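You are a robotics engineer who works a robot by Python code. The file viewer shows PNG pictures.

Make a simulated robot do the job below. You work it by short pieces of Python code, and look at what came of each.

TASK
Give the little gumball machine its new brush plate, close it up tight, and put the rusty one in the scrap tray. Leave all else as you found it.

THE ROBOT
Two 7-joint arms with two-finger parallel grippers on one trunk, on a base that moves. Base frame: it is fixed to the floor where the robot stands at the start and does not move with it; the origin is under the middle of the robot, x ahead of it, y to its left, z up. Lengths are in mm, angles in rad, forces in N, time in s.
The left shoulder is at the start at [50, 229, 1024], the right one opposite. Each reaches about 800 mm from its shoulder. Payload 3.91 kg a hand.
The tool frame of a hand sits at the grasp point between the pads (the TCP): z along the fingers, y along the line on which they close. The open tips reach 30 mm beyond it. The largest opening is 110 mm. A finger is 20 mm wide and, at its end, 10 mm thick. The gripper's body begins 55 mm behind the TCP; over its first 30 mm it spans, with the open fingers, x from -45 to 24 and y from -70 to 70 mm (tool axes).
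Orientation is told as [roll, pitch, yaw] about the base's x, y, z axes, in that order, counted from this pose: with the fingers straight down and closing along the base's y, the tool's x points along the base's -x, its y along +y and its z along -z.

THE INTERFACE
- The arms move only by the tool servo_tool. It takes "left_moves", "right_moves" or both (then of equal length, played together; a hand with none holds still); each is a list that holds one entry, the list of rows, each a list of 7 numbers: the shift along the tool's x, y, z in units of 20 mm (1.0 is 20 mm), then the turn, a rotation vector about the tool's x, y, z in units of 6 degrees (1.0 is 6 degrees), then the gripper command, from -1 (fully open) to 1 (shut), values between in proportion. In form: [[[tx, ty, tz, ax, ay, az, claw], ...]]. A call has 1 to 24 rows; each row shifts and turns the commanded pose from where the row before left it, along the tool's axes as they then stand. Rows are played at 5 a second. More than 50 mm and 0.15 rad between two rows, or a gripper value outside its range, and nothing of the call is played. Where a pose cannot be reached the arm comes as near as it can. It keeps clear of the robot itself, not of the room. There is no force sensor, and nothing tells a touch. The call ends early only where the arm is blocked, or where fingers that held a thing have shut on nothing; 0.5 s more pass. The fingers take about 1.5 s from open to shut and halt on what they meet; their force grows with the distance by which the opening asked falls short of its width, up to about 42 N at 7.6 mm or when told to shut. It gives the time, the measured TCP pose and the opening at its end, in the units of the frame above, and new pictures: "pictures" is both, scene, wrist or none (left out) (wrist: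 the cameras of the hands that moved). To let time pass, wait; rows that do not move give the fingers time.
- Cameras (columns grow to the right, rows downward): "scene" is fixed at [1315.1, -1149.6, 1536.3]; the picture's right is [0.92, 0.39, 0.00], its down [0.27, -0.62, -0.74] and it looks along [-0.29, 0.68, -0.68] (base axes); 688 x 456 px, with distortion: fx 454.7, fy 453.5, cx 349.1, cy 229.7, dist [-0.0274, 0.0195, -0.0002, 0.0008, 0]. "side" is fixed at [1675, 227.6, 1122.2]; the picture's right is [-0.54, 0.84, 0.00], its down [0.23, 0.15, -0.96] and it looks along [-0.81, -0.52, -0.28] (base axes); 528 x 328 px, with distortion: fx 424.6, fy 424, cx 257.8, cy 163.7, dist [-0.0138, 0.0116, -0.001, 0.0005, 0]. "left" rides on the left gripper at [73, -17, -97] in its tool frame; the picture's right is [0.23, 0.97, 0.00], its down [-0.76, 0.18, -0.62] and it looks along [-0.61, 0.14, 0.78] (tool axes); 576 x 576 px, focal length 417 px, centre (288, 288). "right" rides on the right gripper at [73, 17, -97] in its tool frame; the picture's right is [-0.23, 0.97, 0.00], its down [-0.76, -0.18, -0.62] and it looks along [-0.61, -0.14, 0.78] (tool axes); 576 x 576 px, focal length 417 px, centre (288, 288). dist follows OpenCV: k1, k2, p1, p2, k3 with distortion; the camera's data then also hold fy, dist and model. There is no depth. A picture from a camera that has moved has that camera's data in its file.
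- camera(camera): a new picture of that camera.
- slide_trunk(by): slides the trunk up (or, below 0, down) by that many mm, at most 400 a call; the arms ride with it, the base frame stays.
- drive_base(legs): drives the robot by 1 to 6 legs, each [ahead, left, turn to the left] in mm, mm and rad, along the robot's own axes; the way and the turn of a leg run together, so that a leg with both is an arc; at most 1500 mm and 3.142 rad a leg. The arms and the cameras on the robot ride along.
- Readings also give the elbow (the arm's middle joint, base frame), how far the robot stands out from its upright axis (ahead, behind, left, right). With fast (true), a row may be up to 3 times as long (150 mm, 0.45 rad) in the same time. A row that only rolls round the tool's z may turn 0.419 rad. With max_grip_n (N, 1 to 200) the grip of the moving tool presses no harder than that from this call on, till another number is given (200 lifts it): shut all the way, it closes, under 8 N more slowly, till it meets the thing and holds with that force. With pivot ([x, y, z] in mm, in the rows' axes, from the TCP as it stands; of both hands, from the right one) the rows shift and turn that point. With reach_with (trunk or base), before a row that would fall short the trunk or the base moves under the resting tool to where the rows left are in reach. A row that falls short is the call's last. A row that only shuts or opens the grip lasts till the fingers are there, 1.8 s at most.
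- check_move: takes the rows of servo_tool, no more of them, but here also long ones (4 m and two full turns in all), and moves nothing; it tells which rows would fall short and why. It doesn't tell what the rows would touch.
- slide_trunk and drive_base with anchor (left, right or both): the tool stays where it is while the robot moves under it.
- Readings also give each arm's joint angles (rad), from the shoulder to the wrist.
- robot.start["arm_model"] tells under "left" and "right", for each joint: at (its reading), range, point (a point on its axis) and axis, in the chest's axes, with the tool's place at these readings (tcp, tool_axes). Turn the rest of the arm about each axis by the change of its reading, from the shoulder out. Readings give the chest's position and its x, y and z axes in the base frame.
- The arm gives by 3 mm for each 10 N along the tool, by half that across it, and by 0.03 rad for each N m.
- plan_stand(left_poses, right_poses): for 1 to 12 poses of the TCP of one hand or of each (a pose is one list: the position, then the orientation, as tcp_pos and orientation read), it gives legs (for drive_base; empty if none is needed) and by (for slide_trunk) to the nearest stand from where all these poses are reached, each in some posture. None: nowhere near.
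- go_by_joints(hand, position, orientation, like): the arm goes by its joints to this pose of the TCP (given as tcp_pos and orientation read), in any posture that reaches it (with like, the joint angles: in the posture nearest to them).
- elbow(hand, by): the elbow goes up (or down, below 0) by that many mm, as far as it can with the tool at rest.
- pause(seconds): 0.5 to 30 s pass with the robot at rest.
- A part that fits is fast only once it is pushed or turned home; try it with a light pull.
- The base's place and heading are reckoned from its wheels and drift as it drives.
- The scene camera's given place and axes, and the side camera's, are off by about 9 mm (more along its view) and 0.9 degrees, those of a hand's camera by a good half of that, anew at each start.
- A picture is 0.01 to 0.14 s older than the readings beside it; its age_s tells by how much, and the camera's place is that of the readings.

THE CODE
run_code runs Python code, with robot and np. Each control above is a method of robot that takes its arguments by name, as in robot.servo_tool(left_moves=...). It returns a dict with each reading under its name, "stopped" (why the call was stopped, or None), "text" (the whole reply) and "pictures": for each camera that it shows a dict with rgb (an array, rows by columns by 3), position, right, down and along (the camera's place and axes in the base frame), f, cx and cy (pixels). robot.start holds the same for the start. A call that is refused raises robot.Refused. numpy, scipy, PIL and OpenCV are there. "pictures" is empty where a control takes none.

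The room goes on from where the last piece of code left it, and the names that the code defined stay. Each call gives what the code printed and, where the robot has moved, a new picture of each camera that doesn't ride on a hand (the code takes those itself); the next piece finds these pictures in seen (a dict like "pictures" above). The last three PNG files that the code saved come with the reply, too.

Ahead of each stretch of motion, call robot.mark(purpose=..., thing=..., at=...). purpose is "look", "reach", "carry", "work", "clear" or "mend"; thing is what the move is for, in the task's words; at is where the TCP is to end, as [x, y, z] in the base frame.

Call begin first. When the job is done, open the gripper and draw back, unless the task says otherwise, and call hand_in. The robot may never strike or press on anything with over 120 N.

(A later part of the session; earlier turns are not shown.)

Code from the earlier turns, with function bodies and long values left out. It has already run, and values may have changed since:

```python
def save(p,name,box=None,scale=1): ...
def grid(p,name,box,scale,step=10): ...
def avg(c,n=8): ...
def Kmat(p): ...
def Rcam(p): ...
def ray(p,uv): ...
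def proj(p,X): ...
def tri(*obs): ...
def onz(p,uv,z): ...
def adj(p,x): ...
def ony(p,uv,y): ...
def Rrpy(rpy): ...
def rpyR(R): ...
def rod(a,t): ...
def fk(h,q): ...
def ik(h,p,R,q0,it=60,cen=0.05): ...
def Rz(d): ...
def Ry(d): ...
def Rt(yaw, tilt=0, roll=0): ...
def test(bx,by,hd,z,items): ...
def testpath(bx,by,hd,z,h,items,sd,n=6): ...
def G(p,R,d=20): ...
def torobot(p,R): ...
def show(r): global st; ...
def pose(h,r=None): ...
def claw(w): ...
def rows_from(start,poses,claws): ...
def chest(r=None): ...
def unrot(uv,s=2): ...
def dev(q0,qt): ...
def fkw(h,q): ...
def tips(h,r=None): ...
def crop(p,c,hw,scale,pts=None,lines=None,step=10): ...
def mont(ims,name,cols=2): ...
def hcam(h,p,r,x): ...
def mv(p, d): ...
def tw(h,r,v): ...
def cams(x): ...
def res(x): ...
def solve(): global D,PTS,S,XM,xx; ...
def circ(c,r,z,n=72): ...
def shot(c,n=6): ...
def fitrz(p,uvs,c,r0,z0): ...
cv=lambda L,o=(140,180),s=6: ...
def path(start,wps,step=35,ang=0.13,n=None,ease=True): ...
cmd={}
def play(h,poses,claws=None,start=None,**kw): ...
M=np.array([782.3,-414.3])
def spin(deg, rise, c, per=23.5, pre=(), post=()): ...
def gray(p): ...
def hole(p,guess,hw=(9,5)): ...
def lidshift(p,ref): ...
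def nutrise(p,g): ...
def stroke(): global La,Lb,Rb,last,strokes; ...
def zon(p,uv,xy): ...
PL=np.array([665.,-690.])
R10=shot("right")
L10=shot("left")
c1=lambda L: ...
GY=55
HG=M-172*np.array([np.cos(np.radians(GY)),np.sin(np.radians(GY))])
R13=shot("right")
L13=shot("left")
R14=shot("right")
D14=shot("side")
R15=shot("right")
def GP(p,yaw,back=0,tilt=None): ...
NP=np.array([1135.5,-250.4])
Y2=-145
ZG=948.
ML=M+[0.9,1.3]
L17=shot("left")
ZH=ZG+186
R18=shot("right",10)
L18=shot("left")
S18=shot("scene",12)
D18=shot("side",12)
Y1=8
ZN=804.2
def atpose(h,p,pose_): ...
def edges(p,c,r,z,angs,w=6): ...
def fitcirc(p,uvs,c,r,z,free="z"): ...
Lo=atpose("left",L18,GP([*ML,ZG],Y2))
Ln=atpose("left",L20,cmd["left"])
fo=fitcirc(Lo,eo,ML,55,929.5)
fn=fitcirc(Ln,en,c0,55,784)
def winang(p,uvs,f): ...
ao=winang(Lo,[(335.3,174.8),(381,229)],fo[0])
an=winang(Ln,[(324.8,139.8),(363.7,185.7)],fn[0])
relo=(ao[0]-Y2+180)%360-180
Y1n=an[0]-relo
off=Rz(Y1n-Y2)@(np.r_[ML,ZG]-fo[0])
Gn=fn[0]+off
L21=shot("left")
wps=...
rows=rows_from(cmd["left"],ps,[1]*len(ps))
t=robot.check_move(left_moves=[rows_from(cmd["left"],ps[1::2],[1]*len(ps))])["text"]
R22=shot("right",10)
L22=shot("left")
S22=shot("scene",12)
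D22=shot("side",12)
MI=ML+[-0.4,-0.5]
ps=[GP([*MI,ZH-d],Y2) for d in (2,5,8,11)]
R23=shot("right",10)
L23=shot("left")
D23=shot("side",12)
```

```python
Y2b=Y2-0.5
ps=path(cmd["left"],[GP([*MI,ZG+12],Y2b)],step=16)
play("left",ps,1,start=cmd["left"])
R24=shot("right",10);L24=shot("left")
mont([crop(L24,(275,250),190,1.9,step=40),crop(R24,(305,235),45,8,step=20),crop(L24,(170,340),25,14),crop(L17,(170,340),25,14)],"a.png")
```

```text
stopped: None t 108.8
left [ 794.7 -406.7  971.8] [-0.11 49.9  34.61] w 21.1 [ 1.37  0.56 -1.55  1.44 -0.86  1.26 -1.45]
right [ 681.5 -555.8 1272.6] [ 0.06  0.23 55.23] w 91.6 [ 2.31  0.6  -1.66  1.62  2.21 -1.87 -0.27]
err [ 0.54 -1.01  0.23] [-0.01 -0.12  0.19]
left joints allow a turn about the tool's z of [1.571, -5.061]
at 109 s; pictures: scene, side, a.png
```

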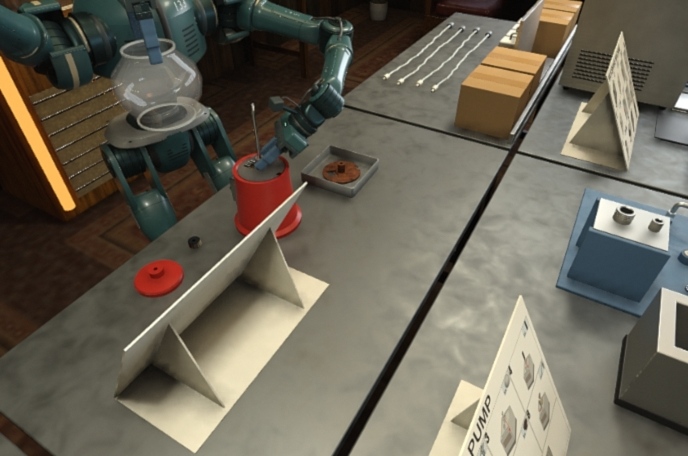

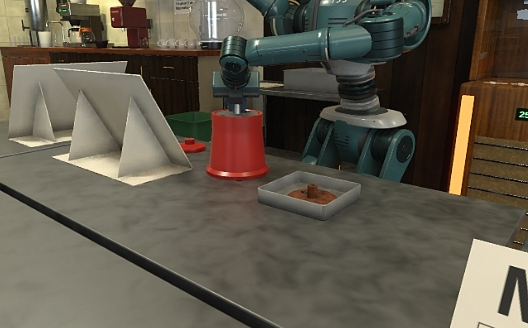

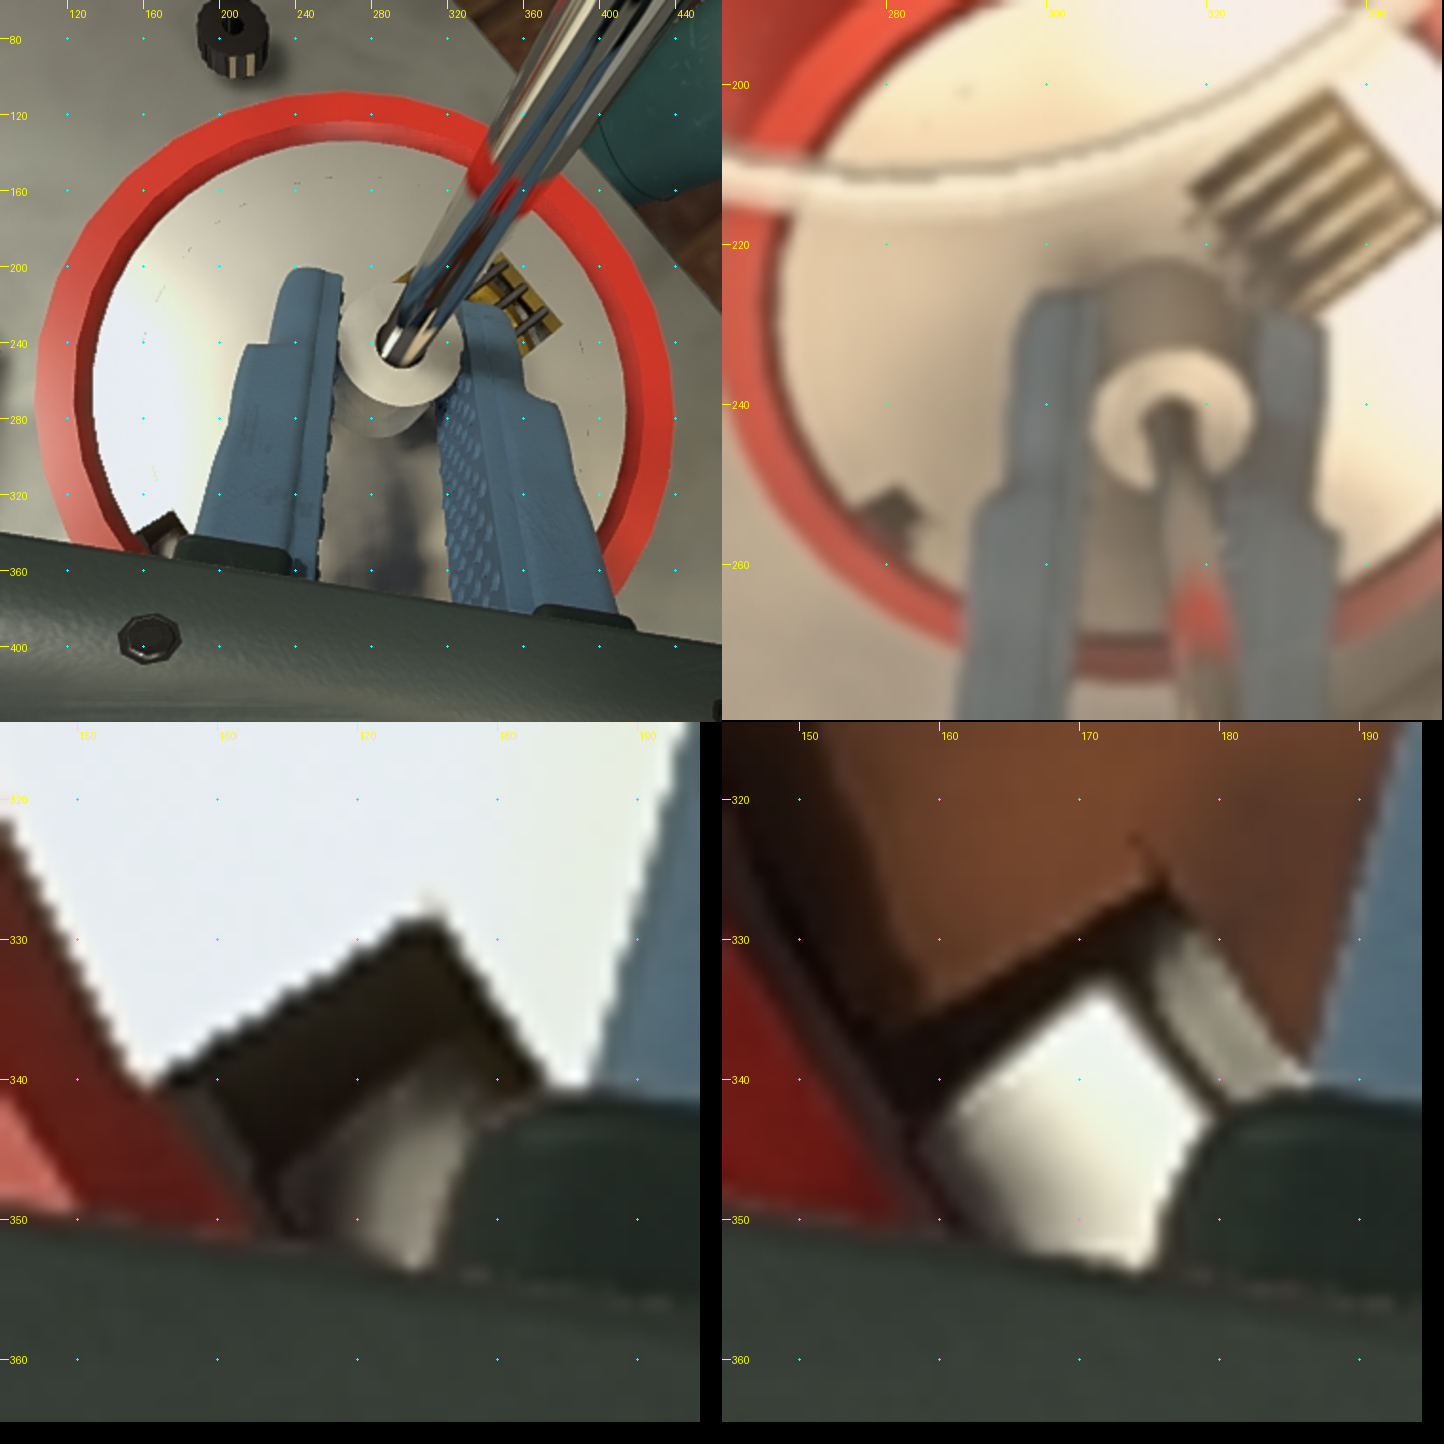

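```python
robot.mark(purpose="work",thing="new brush plate",at=GP([*MI,ZG],Y2b)[0].tolist())
ps=[GP([*MI,ZG+d],Y2b) for d in (7,2.5,-1.5)]
play("left",ps,1,start=cmd["left"])
R25=shot("right",10);L25=shot("left");D25=shot("side")
mont([crop(L25,(275,250),190,1.9,step=40),crop(L17,(275,250),190,1.9,step=40),crop(L25,(170,340),25,14),crop(R25,(305,235),45,8,step=20)],"a.png")
for L in (L17,L25):
    q=atpose("left",L,GP([*ML,ZG],Y2));print(fitcirc(q,edges(q,fo[0][:2],66,941,Y2+np.arange(-110,111,3)),fo[0][:2],66,941))
```

```text
stopped: None t 109.9
left [ 795.  -405.7  961.1] [-0.06 50.36 34.66] w 21.1 [ 1.34  0.55 -1.55  1.42 -0.87  1.26 -1.48]
right [ 681.3 -555.5 1272.7] [-0.06  0.23 55.23] w 91.6 [ 2.31  0.6  -1.66  1.62  2.21 -1.87 -0.27]
err [ 0.84 -0.01  3.03] [-0.24  0.28  0.21]
left joints allow a turn about the tool's z of [1.571, -5.061]
(array([ 781.26, -414.78,  939.16]), 0.09895112362976022)
(array([ 781.1 , -413.94,  939.34]), 0.09478155805523869)
at 110 s; pictures: scene, side, a.png
```

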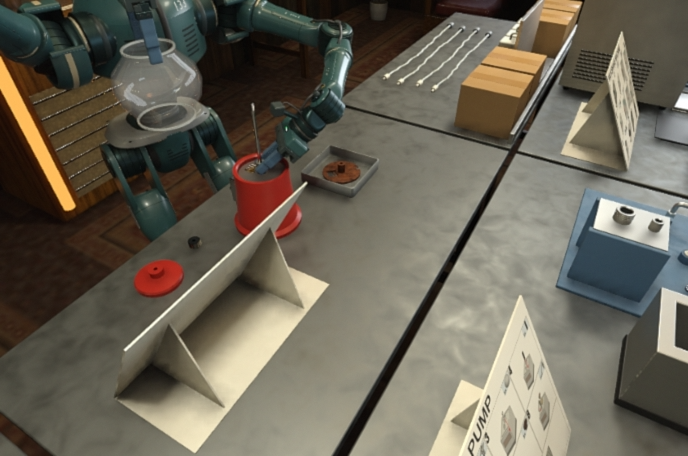

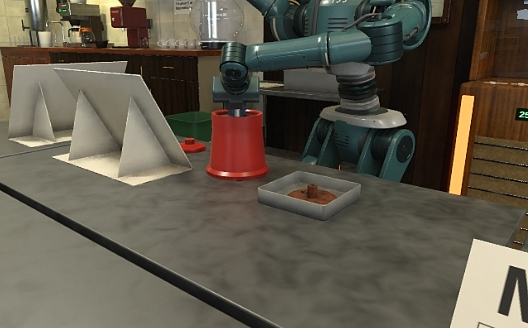

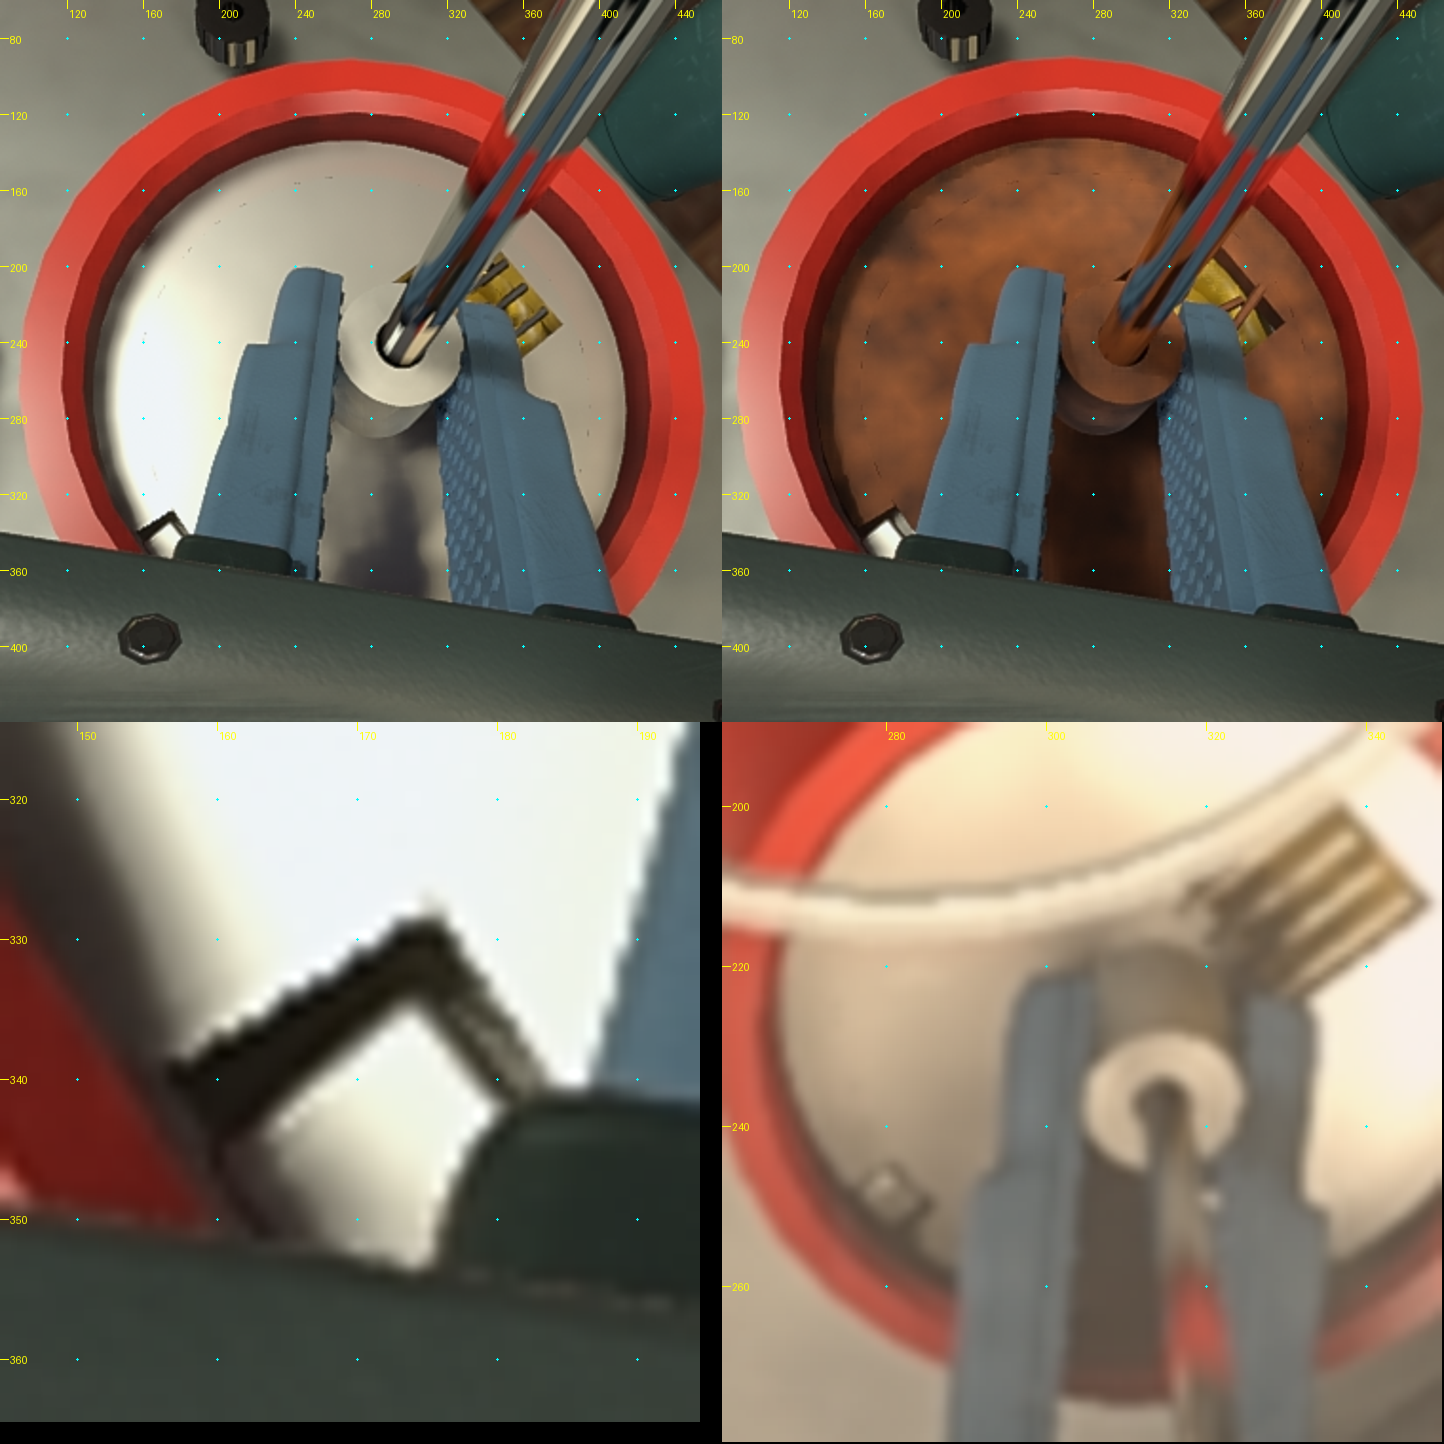

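```python
OBS=(np.array([829.4,-241.35,1139.75]),Rrpy(np.radians([-179.55,80.2,-103.6])))
robot.mark(purpose="clear",thing="new brush plate",at=OBS[0].tolist())
play("left",[GP([*MI,ZG+0.5],Y2b)]*2,[1,claw(44)],start=cmd["left"])
ps=path(cmd["left"],[GP([*MI,ZG],Y2,40),GP([*MI,ZG],Y2,75),([850,-310,1080],Rt(-128,68,180)),OBS],step=32)
play("left",ps,[claw(44)]*3+[-1]*(len(ps)-3),start=cmd["left"])
R26=shot("right",10);L26=shot("left");D26=shot("side");S26=shot("scene")
mont([crop(R26,(288,230),180,2,step=20),crop(R15,(288,230),180,2,step=20),crop(D26,(225,65),60,6),crop(L26,(255,270),90,4,step=20)],"a.png")
```

```text
stopped: None t 110.8
left [ 795.  -406.5  959.8] [-0.11 49.96 34.55] w 44.0 [ 1.35  0.55 -1.55  1.43 -0.87  1.26 -1.47]
right [ 681.4 -555.8 1272.7] [-0.06  0.23 55.23] w 91.6 [ 2.31  0.6  -1.66  1.62  2.21 -1.87 -0.27]
err [ 0.84 -0.81 -0.27] [-0.04 -0.07  0.14]
left joints allow a turn about the tool's z of [1.571, -5.061]
stopped: None t 113.6
left [ 830.1 -240.6 1140.3] [-179.97   80.16 -103.82] w 109.7 [ 0.95  1.36 -1.12  1.93  0.13  0.91 -1.85]
right [ 681.4 -555.7 1272.6] [-0.06  0.23 55.23] w 91.6 [ 2.31  0.6  -1.66  1.62  2.21 -1.87 -0.27]
err [0.7  0.75 0.55] [-0.03  0.08  0.19]
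left joints allow a turn about the tool's z of [1.222, -5.061]
at 114 s; pictures: scene, side, a.png
```

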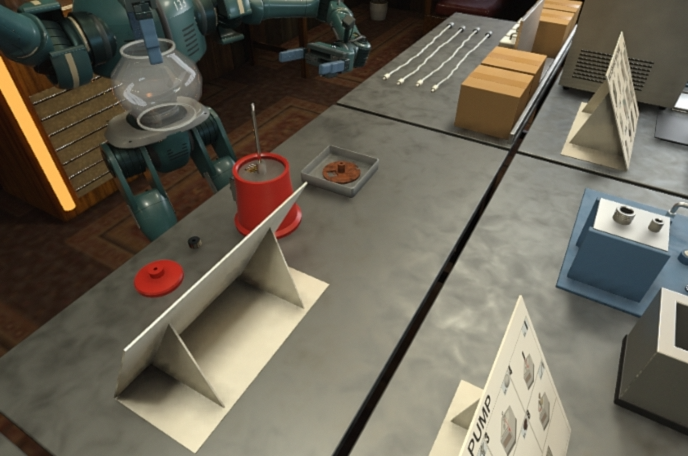

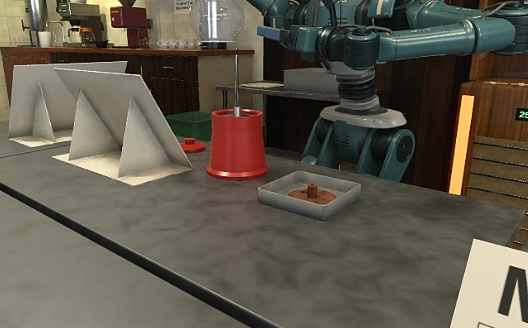

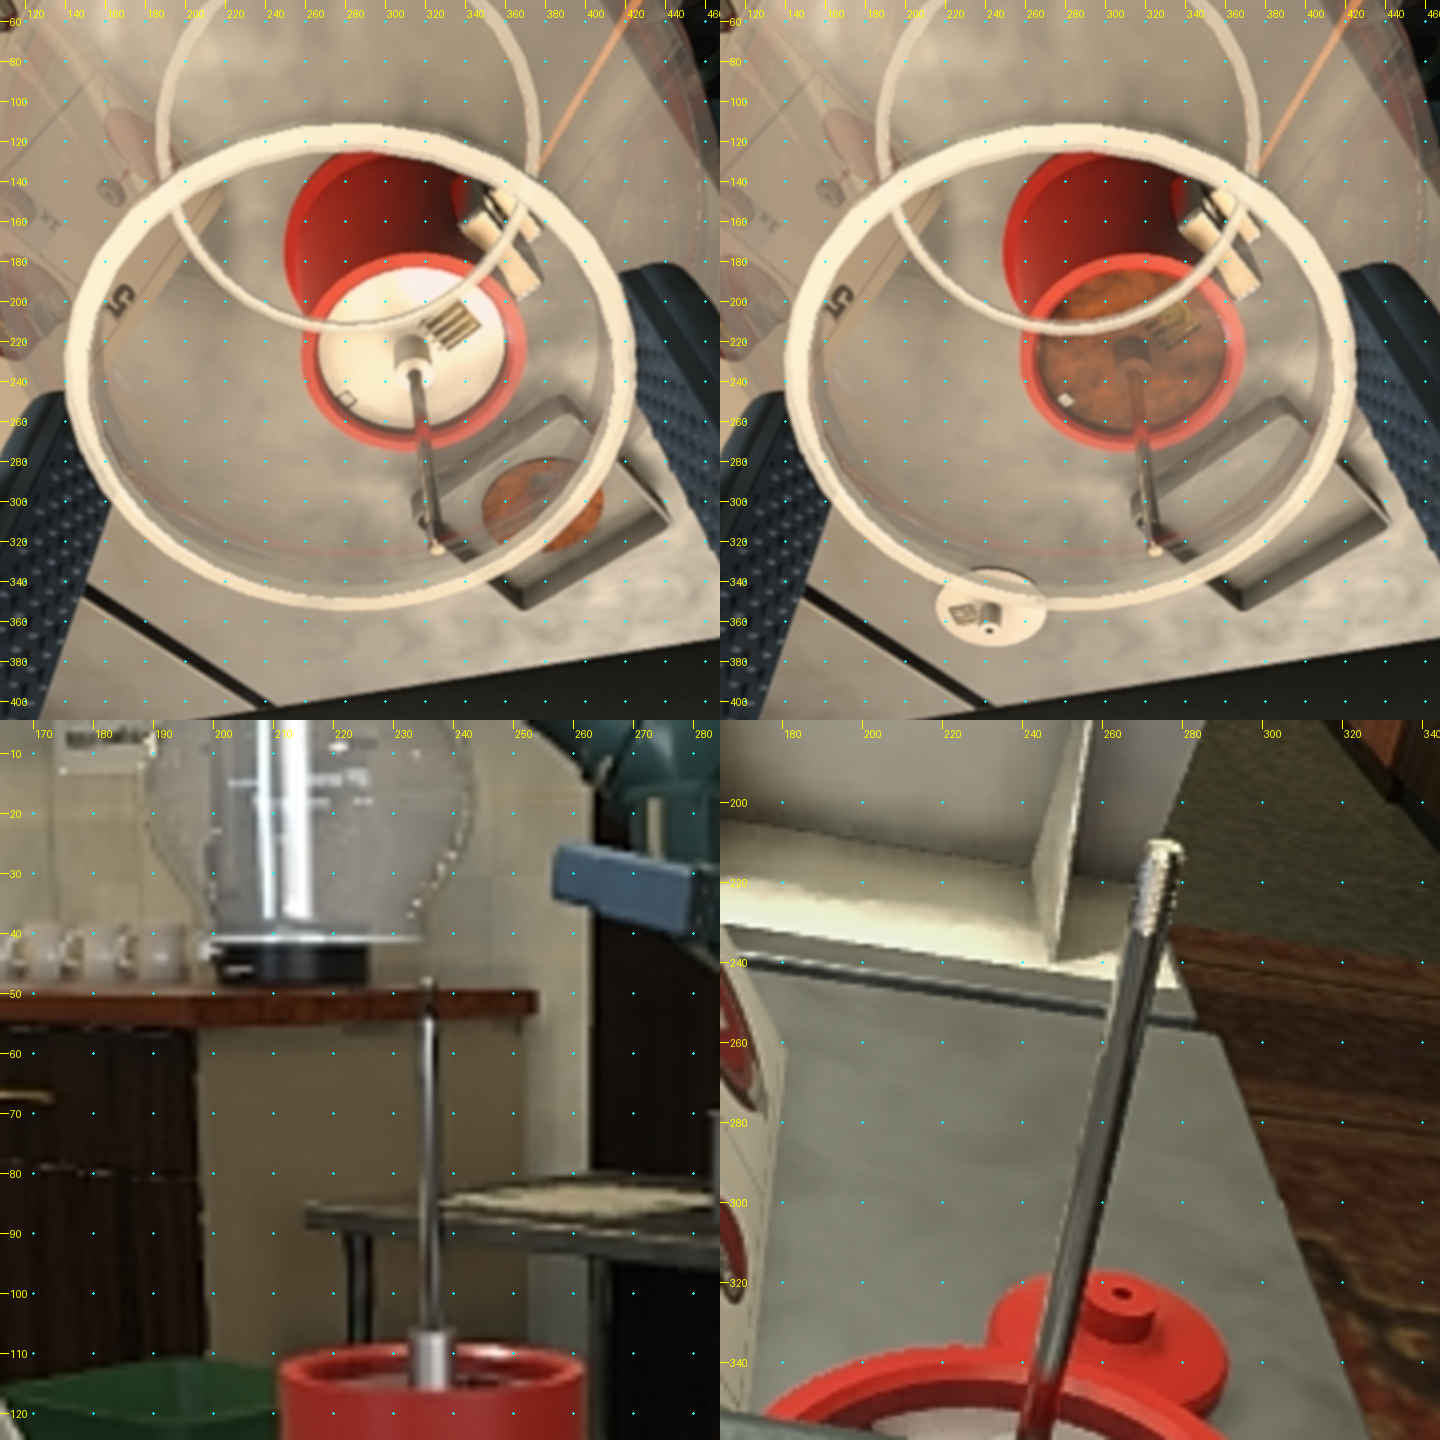

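```python
robot.mark(purpose="carry",thing="gumball machine's globe",at=[*M,1083])
u=(HG-M)/np.linalg.norm(HG-M)
ps=path(cmd["right"],[([*(M+u*22),1272],Rt(GY)),([*M,1245],Rt(GY)),([*M,1100],Rt(GY))],step=27)
play("right",ps,1,start=cmd["right"])
R27=shot("right",10);D27=shot("side");S27=shot("scene")
mont([crop(R27,(281,170),150,2.4,step=20),crop(R14,(281,170),150,2.4,step=20),crop(D27,(236,85),45,8),crop(D14,(236,85),45,8)],"a.png")
```

```text
stopped: None t 117.0
left [ 830.  -240.8 1140.2] [ 180.02   80.1  -104.11] w 109.7 [ 0.95  1.35 -1.12  1.93  0.13  0.91 -1.85]
right [ 781.9 -413.6 1101. ] [-0.06  0.23 55.23] w 91.6 [ 2.04  0.15 -1.82  1.51  2.04 -1.45 -0.08]
err [-0.4  0.7  1. ] [-0.22  0.08  0.23]
right joints allow a turn about the tool's z of [3.491, -2.967]
at 117 s; pictures: scene, side, a.png
```

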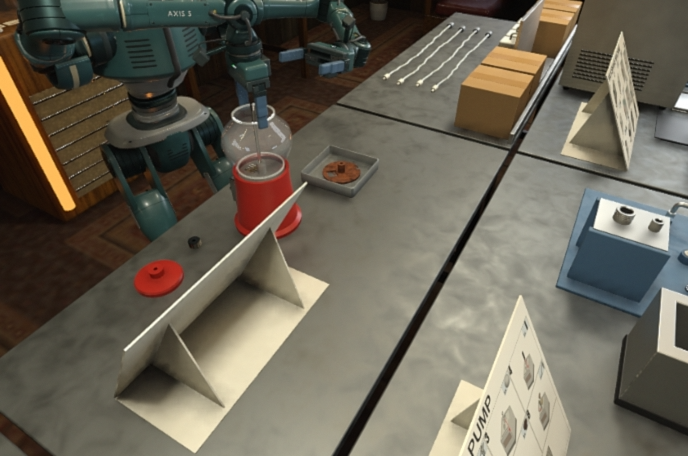

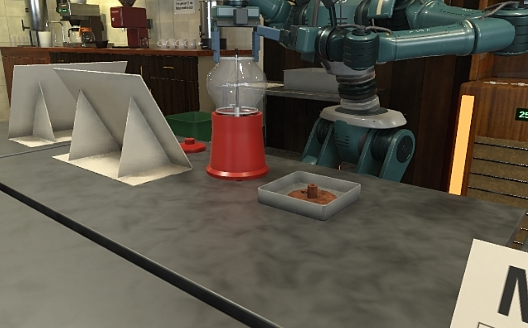

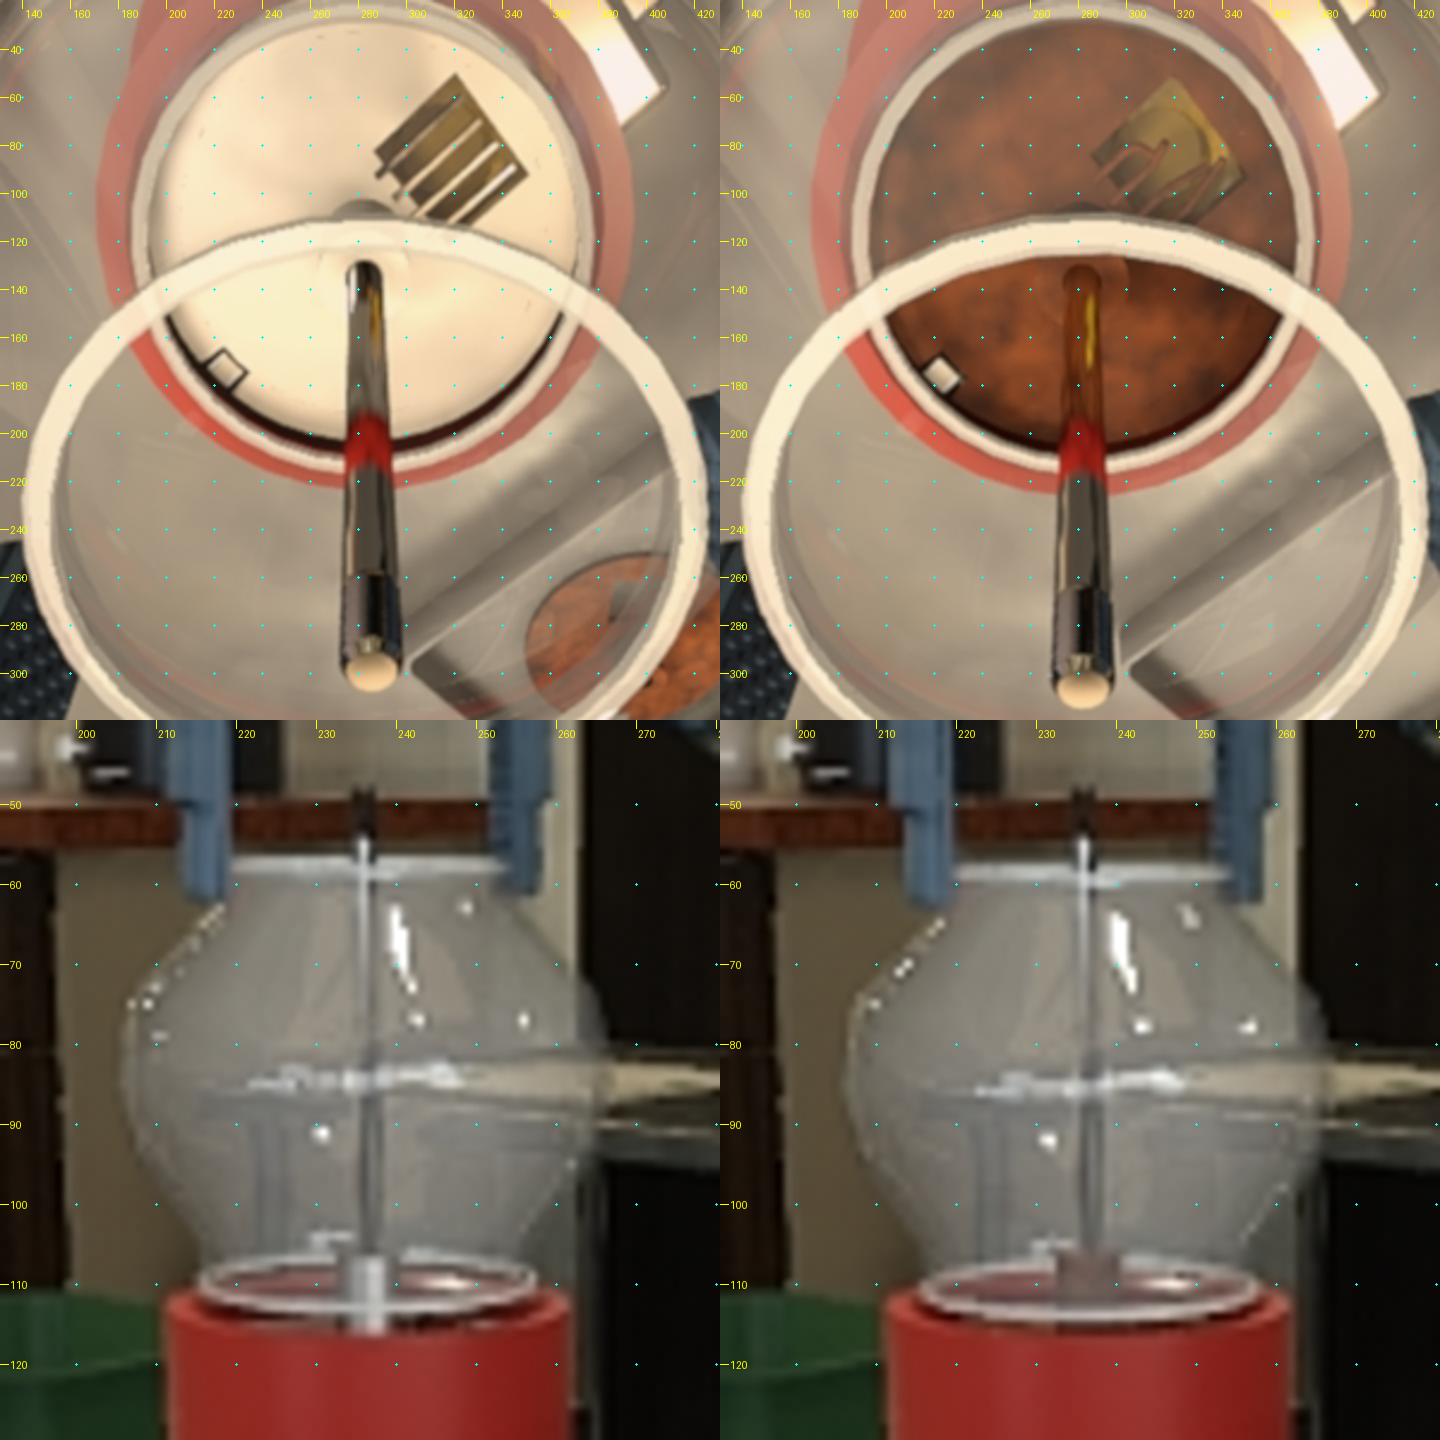

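```python
MG=M+[-1.1,0.6]
play("right",[(np.r_[MG,z],Rt(GY)) for z in (1096,1090,1085,1081.5)],1,start=cmd["right"])
R28=shot("right",10);D28=shot("side");L28=shot("left")
mont([crop(R28,(281,200),160,2.25,step=20),crop(R13,(281,200),160,2.25,step=20),crop(L28,(260,250),75,4.8,step=20),crop(L13,(260,250),75,4.8,step=20)],"a.png")
```

```text
stopped: None t 118.0
left [ 830.1 -240.8 1140.2] [ 180.02   80.1  -104.05] w 109.7 [ 0.95  1.36 -1.12  1.93  0.13  0.91 -1.85]
right [ 780.9 -414.2 1084.1] [-0.06  0.11 55.23] w 91.6 [ 2.01  0.16 -1.83  1.54  2.01 -1.42 -0.06]
err [-0.3 -0.5  2.6] [-0.13  0.02  0.23]
right joints allow a turn about the tool's z of [3.491, -2.967]
at 118 s; pictures: scene, side, a.png
```

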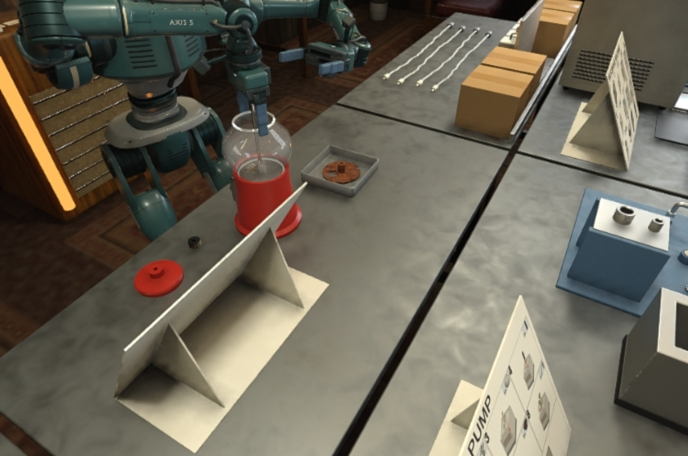

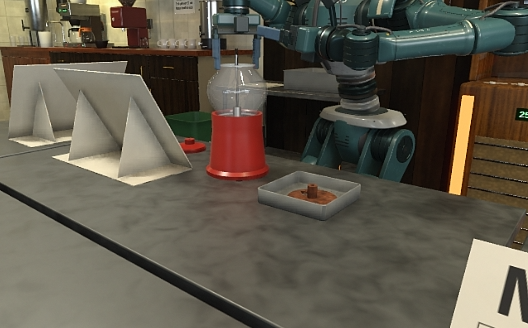

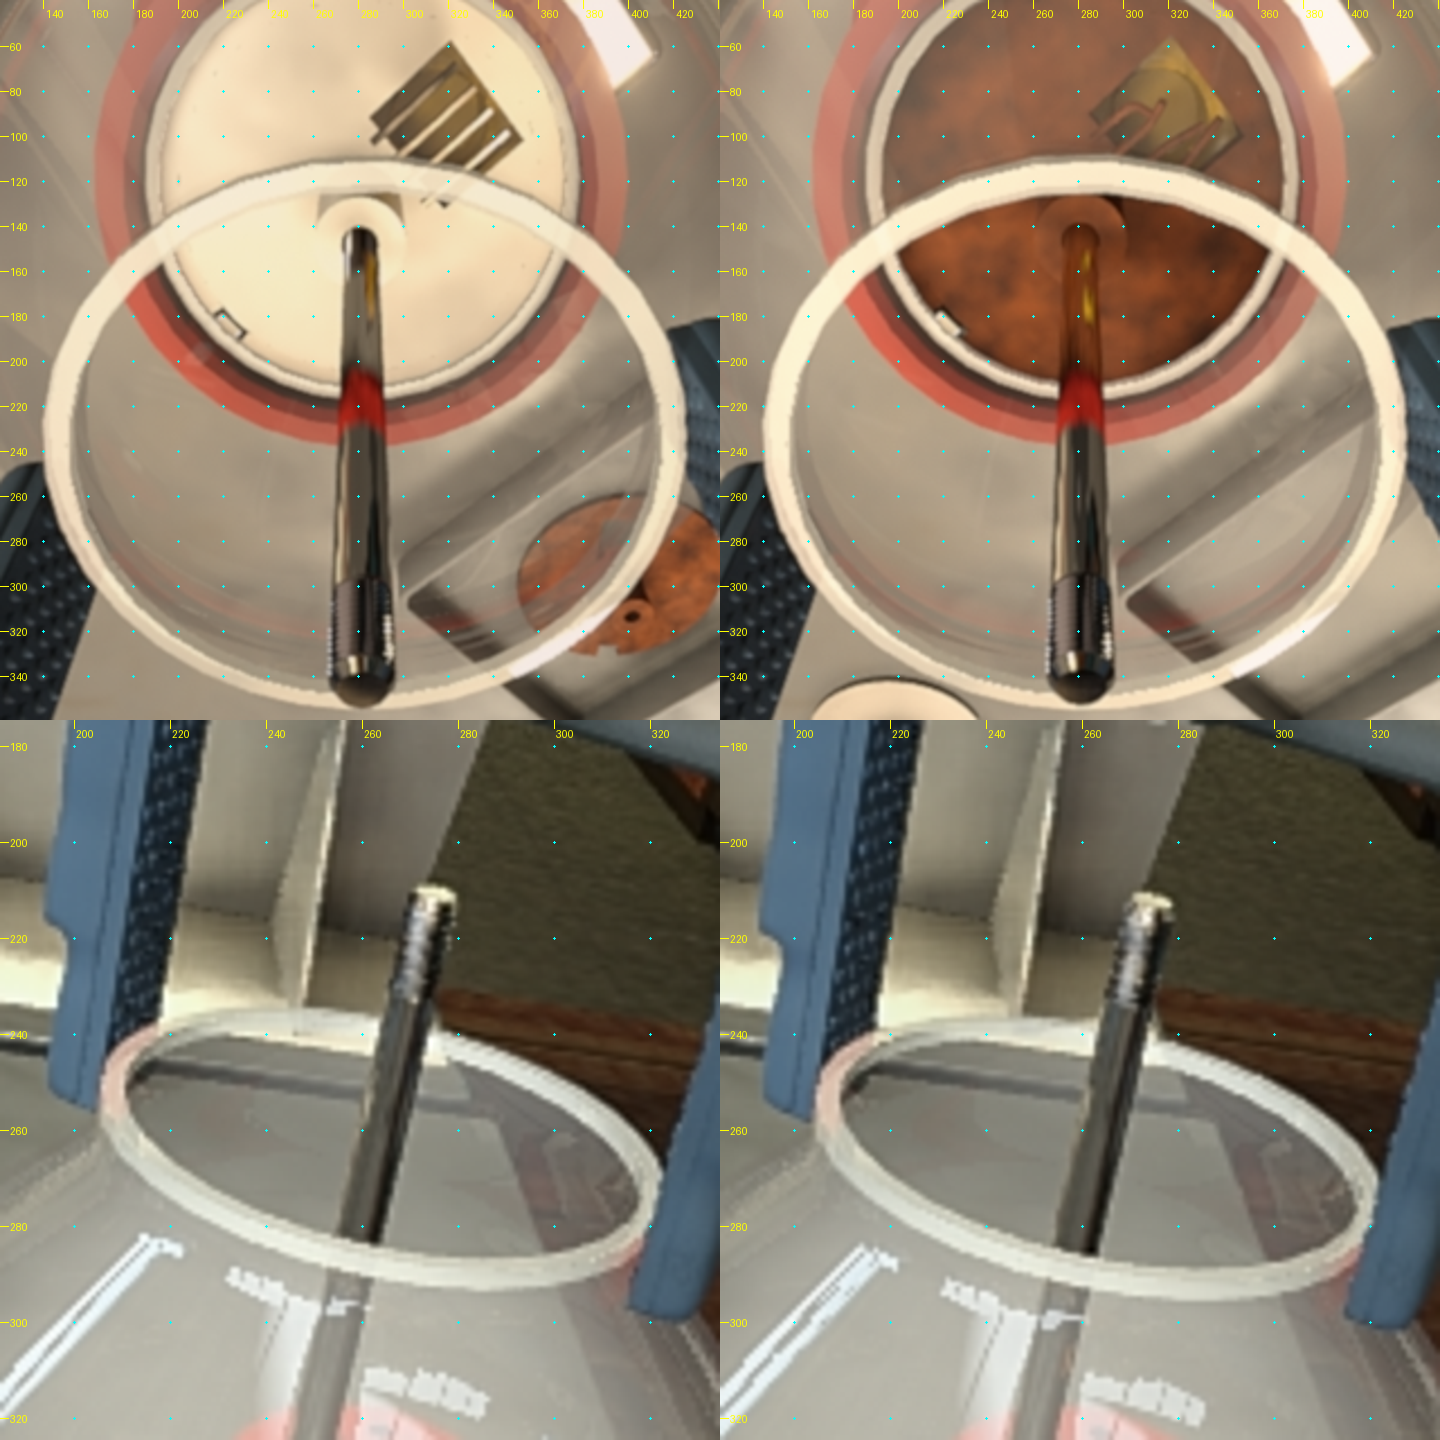

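```python
robot.mark(purpose="clear",thing="gumball machine's globe",at=[*M,1083])
play("right",[(np.r_[MG,1083],Rt(GY))]*2,[1,-1],start=cmd["right"])
robot.mark(purpose="reach",thing="gumball machine's lid",at=[*PL,829.2])
ps=path(cmd["right"],[([*M,1104],Rt(GY)),([*M,1143],Rt(GY)),([745,-490,1146],Rt(70)),([690,-610,1100],Rt(100)),([668,-680,980],Rt(130)),([*PL,875],Rt(150)),([*PL,840],Rt(150))],step=40)+[(np.r_[PL,829.2],Rt(150))]
play("right",ps+[ps[-1]],[-1]*6+[claw(54)]*(len(ps)-6)+[1],start=cmd["right"],max_grip_n=200)
R29=shot("right",10);L29=shot("left")
mont([crop(R29,(288,250),90,4,step=20),crop(R10,(288,250),90,4,step=20),crop(L29,(260,250),75,4.8,step=20),crop(L10,(260,250),75,4.8,step=20)],"a.png")
```

```text
stopped: None t 118.7
left [ 829.9 -240.7 1140.1] [ 180.02   80.1  -104.05] w 109.7 [ 0.95  1.35 -1.12  1.93  0.13  0.91 -1.85]
right [ 780.8 -414.2 1084. ] [-0.06  0.11 55.23] w 109.4 [ 2.01  0.16 -1.83  1.54  2.01 -1.42 -0.07]
err [-0.4 -0.5  1. ] [-0.13  0.02  0.23]
right joints allow a turn about the tool's z of [3.491, -2.967]
stopped: None t 123.4
left [ 830.  -240.8 1140.2] [-180.02   80.04 -103.99] w 109.7 [ 0.95  1.36 -1.12  1.93  0.13  0.91 -1.85]
right [ 664.3 -691.   830.1] [ -0.23   0.11 150.29] w 31.1 [ 1.51  0.94 -2.03  1.77  1.42 -1.08 -2.13]
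err [-0.7 -1.   0.9] [ 0.14 -0.21  0.29]
right joints allow a turn about the tool's z of [5.061, -0.873]
at 123 s; pictures: scene, side, a.png
```

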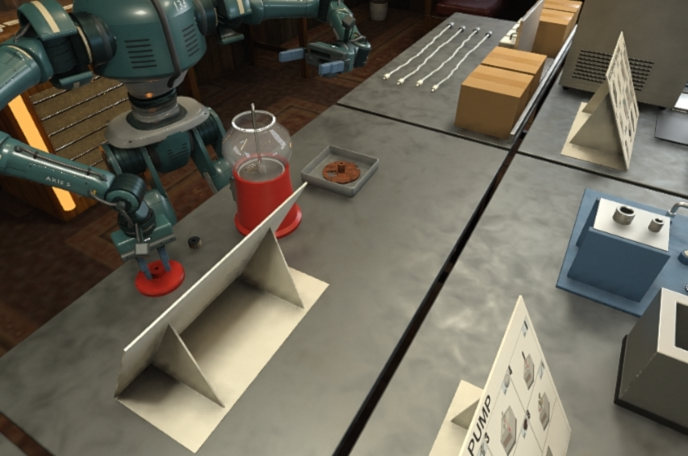

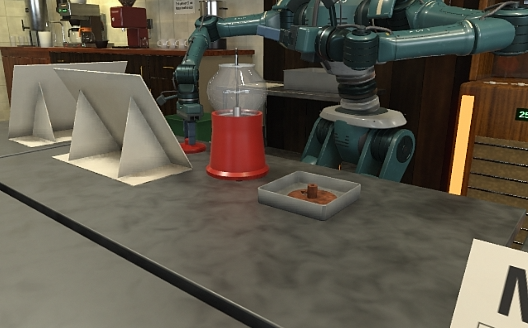

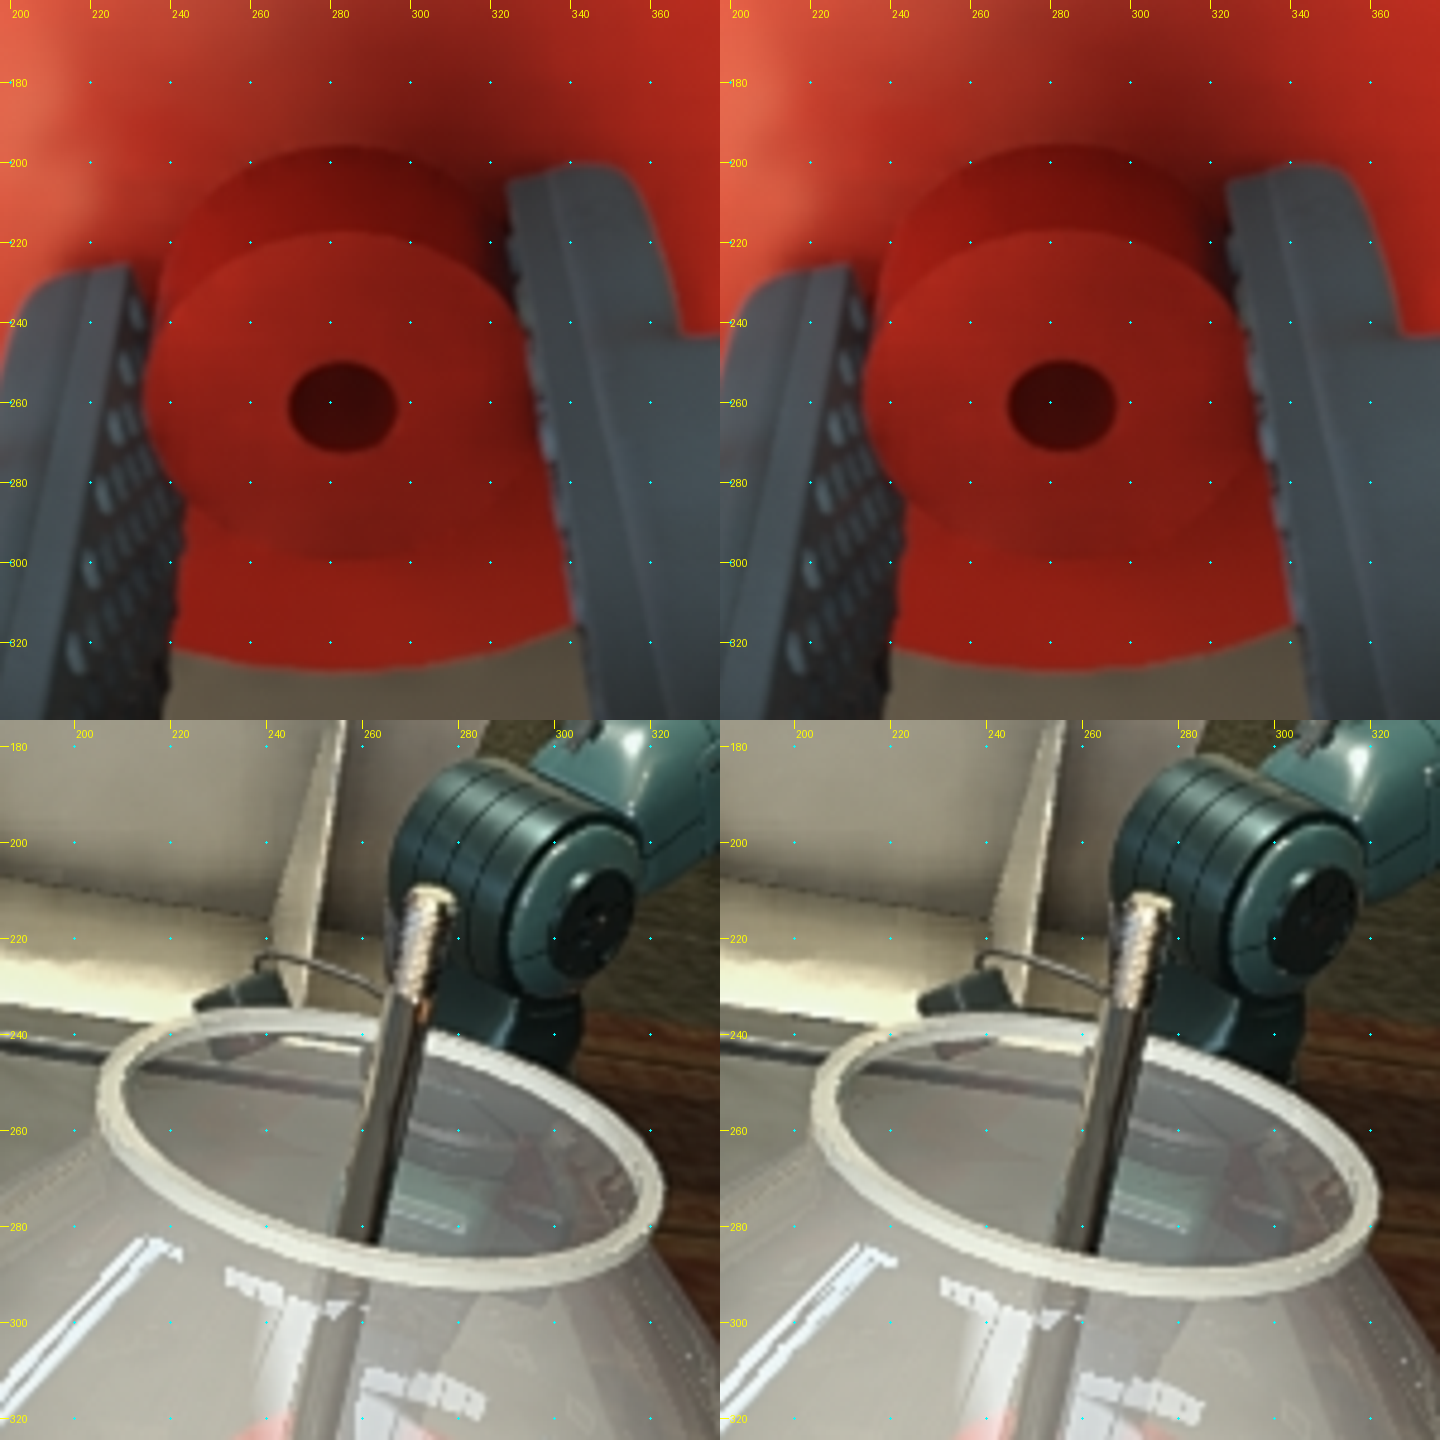

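```python
robot.mark(purpose="carry",thing="gumball machine's lid",at=[*M,1107])
ps=path(cmd["right"],[([*PL,900],Rt(150)),([680,-655,1080],Rt(154)),([745,-510,1172],Rt(162)),([780,-421,1172],Rt(166))],step=38)
ps+=[(np.r_[M,1163],Rt(166)),(np.r_[M,1152],Rt(166))]
play("right",ps,1,start=cmd["right"])
R30=shot("right",10);L30=shot("left");D30=shot("side",12);S30=shot("scene",12)
ls=[circ(M,53,1100.5),circ(M,44.3,1063),np.array([[*M,1000],[*M,1140]])]
mont([crop(L30,(265,225),80,4.5,step=20,lines=ls),crop(R30,(288,200),200,1.8,step=40),crop(D30,(236,50),(30,25),12),crop(S30,(251,105),(30,25),12)],"a.png")
```

```text
stopped: None t 127.5
left [ 830.  -240.7 1140.2] [-180.02   80.04 -103.99] w 109.7 [ 0.96  1.36 -1.14  1.93  0.13  0.91 -1.85]
right [ 780.9 -412.6 1152. ] [  0.06   0.06 166.16] w 31.3 [ 2.01  0.15 -1.64  1.44  2.   -1.63 -2.01]
err [-1.4  1.7  0. ] [-0.07 -0.04  0.16]
right joints allow a turn about the tool's z of [5.411, -1.047]
at 127 s; pictures: scene, side, a.png
```

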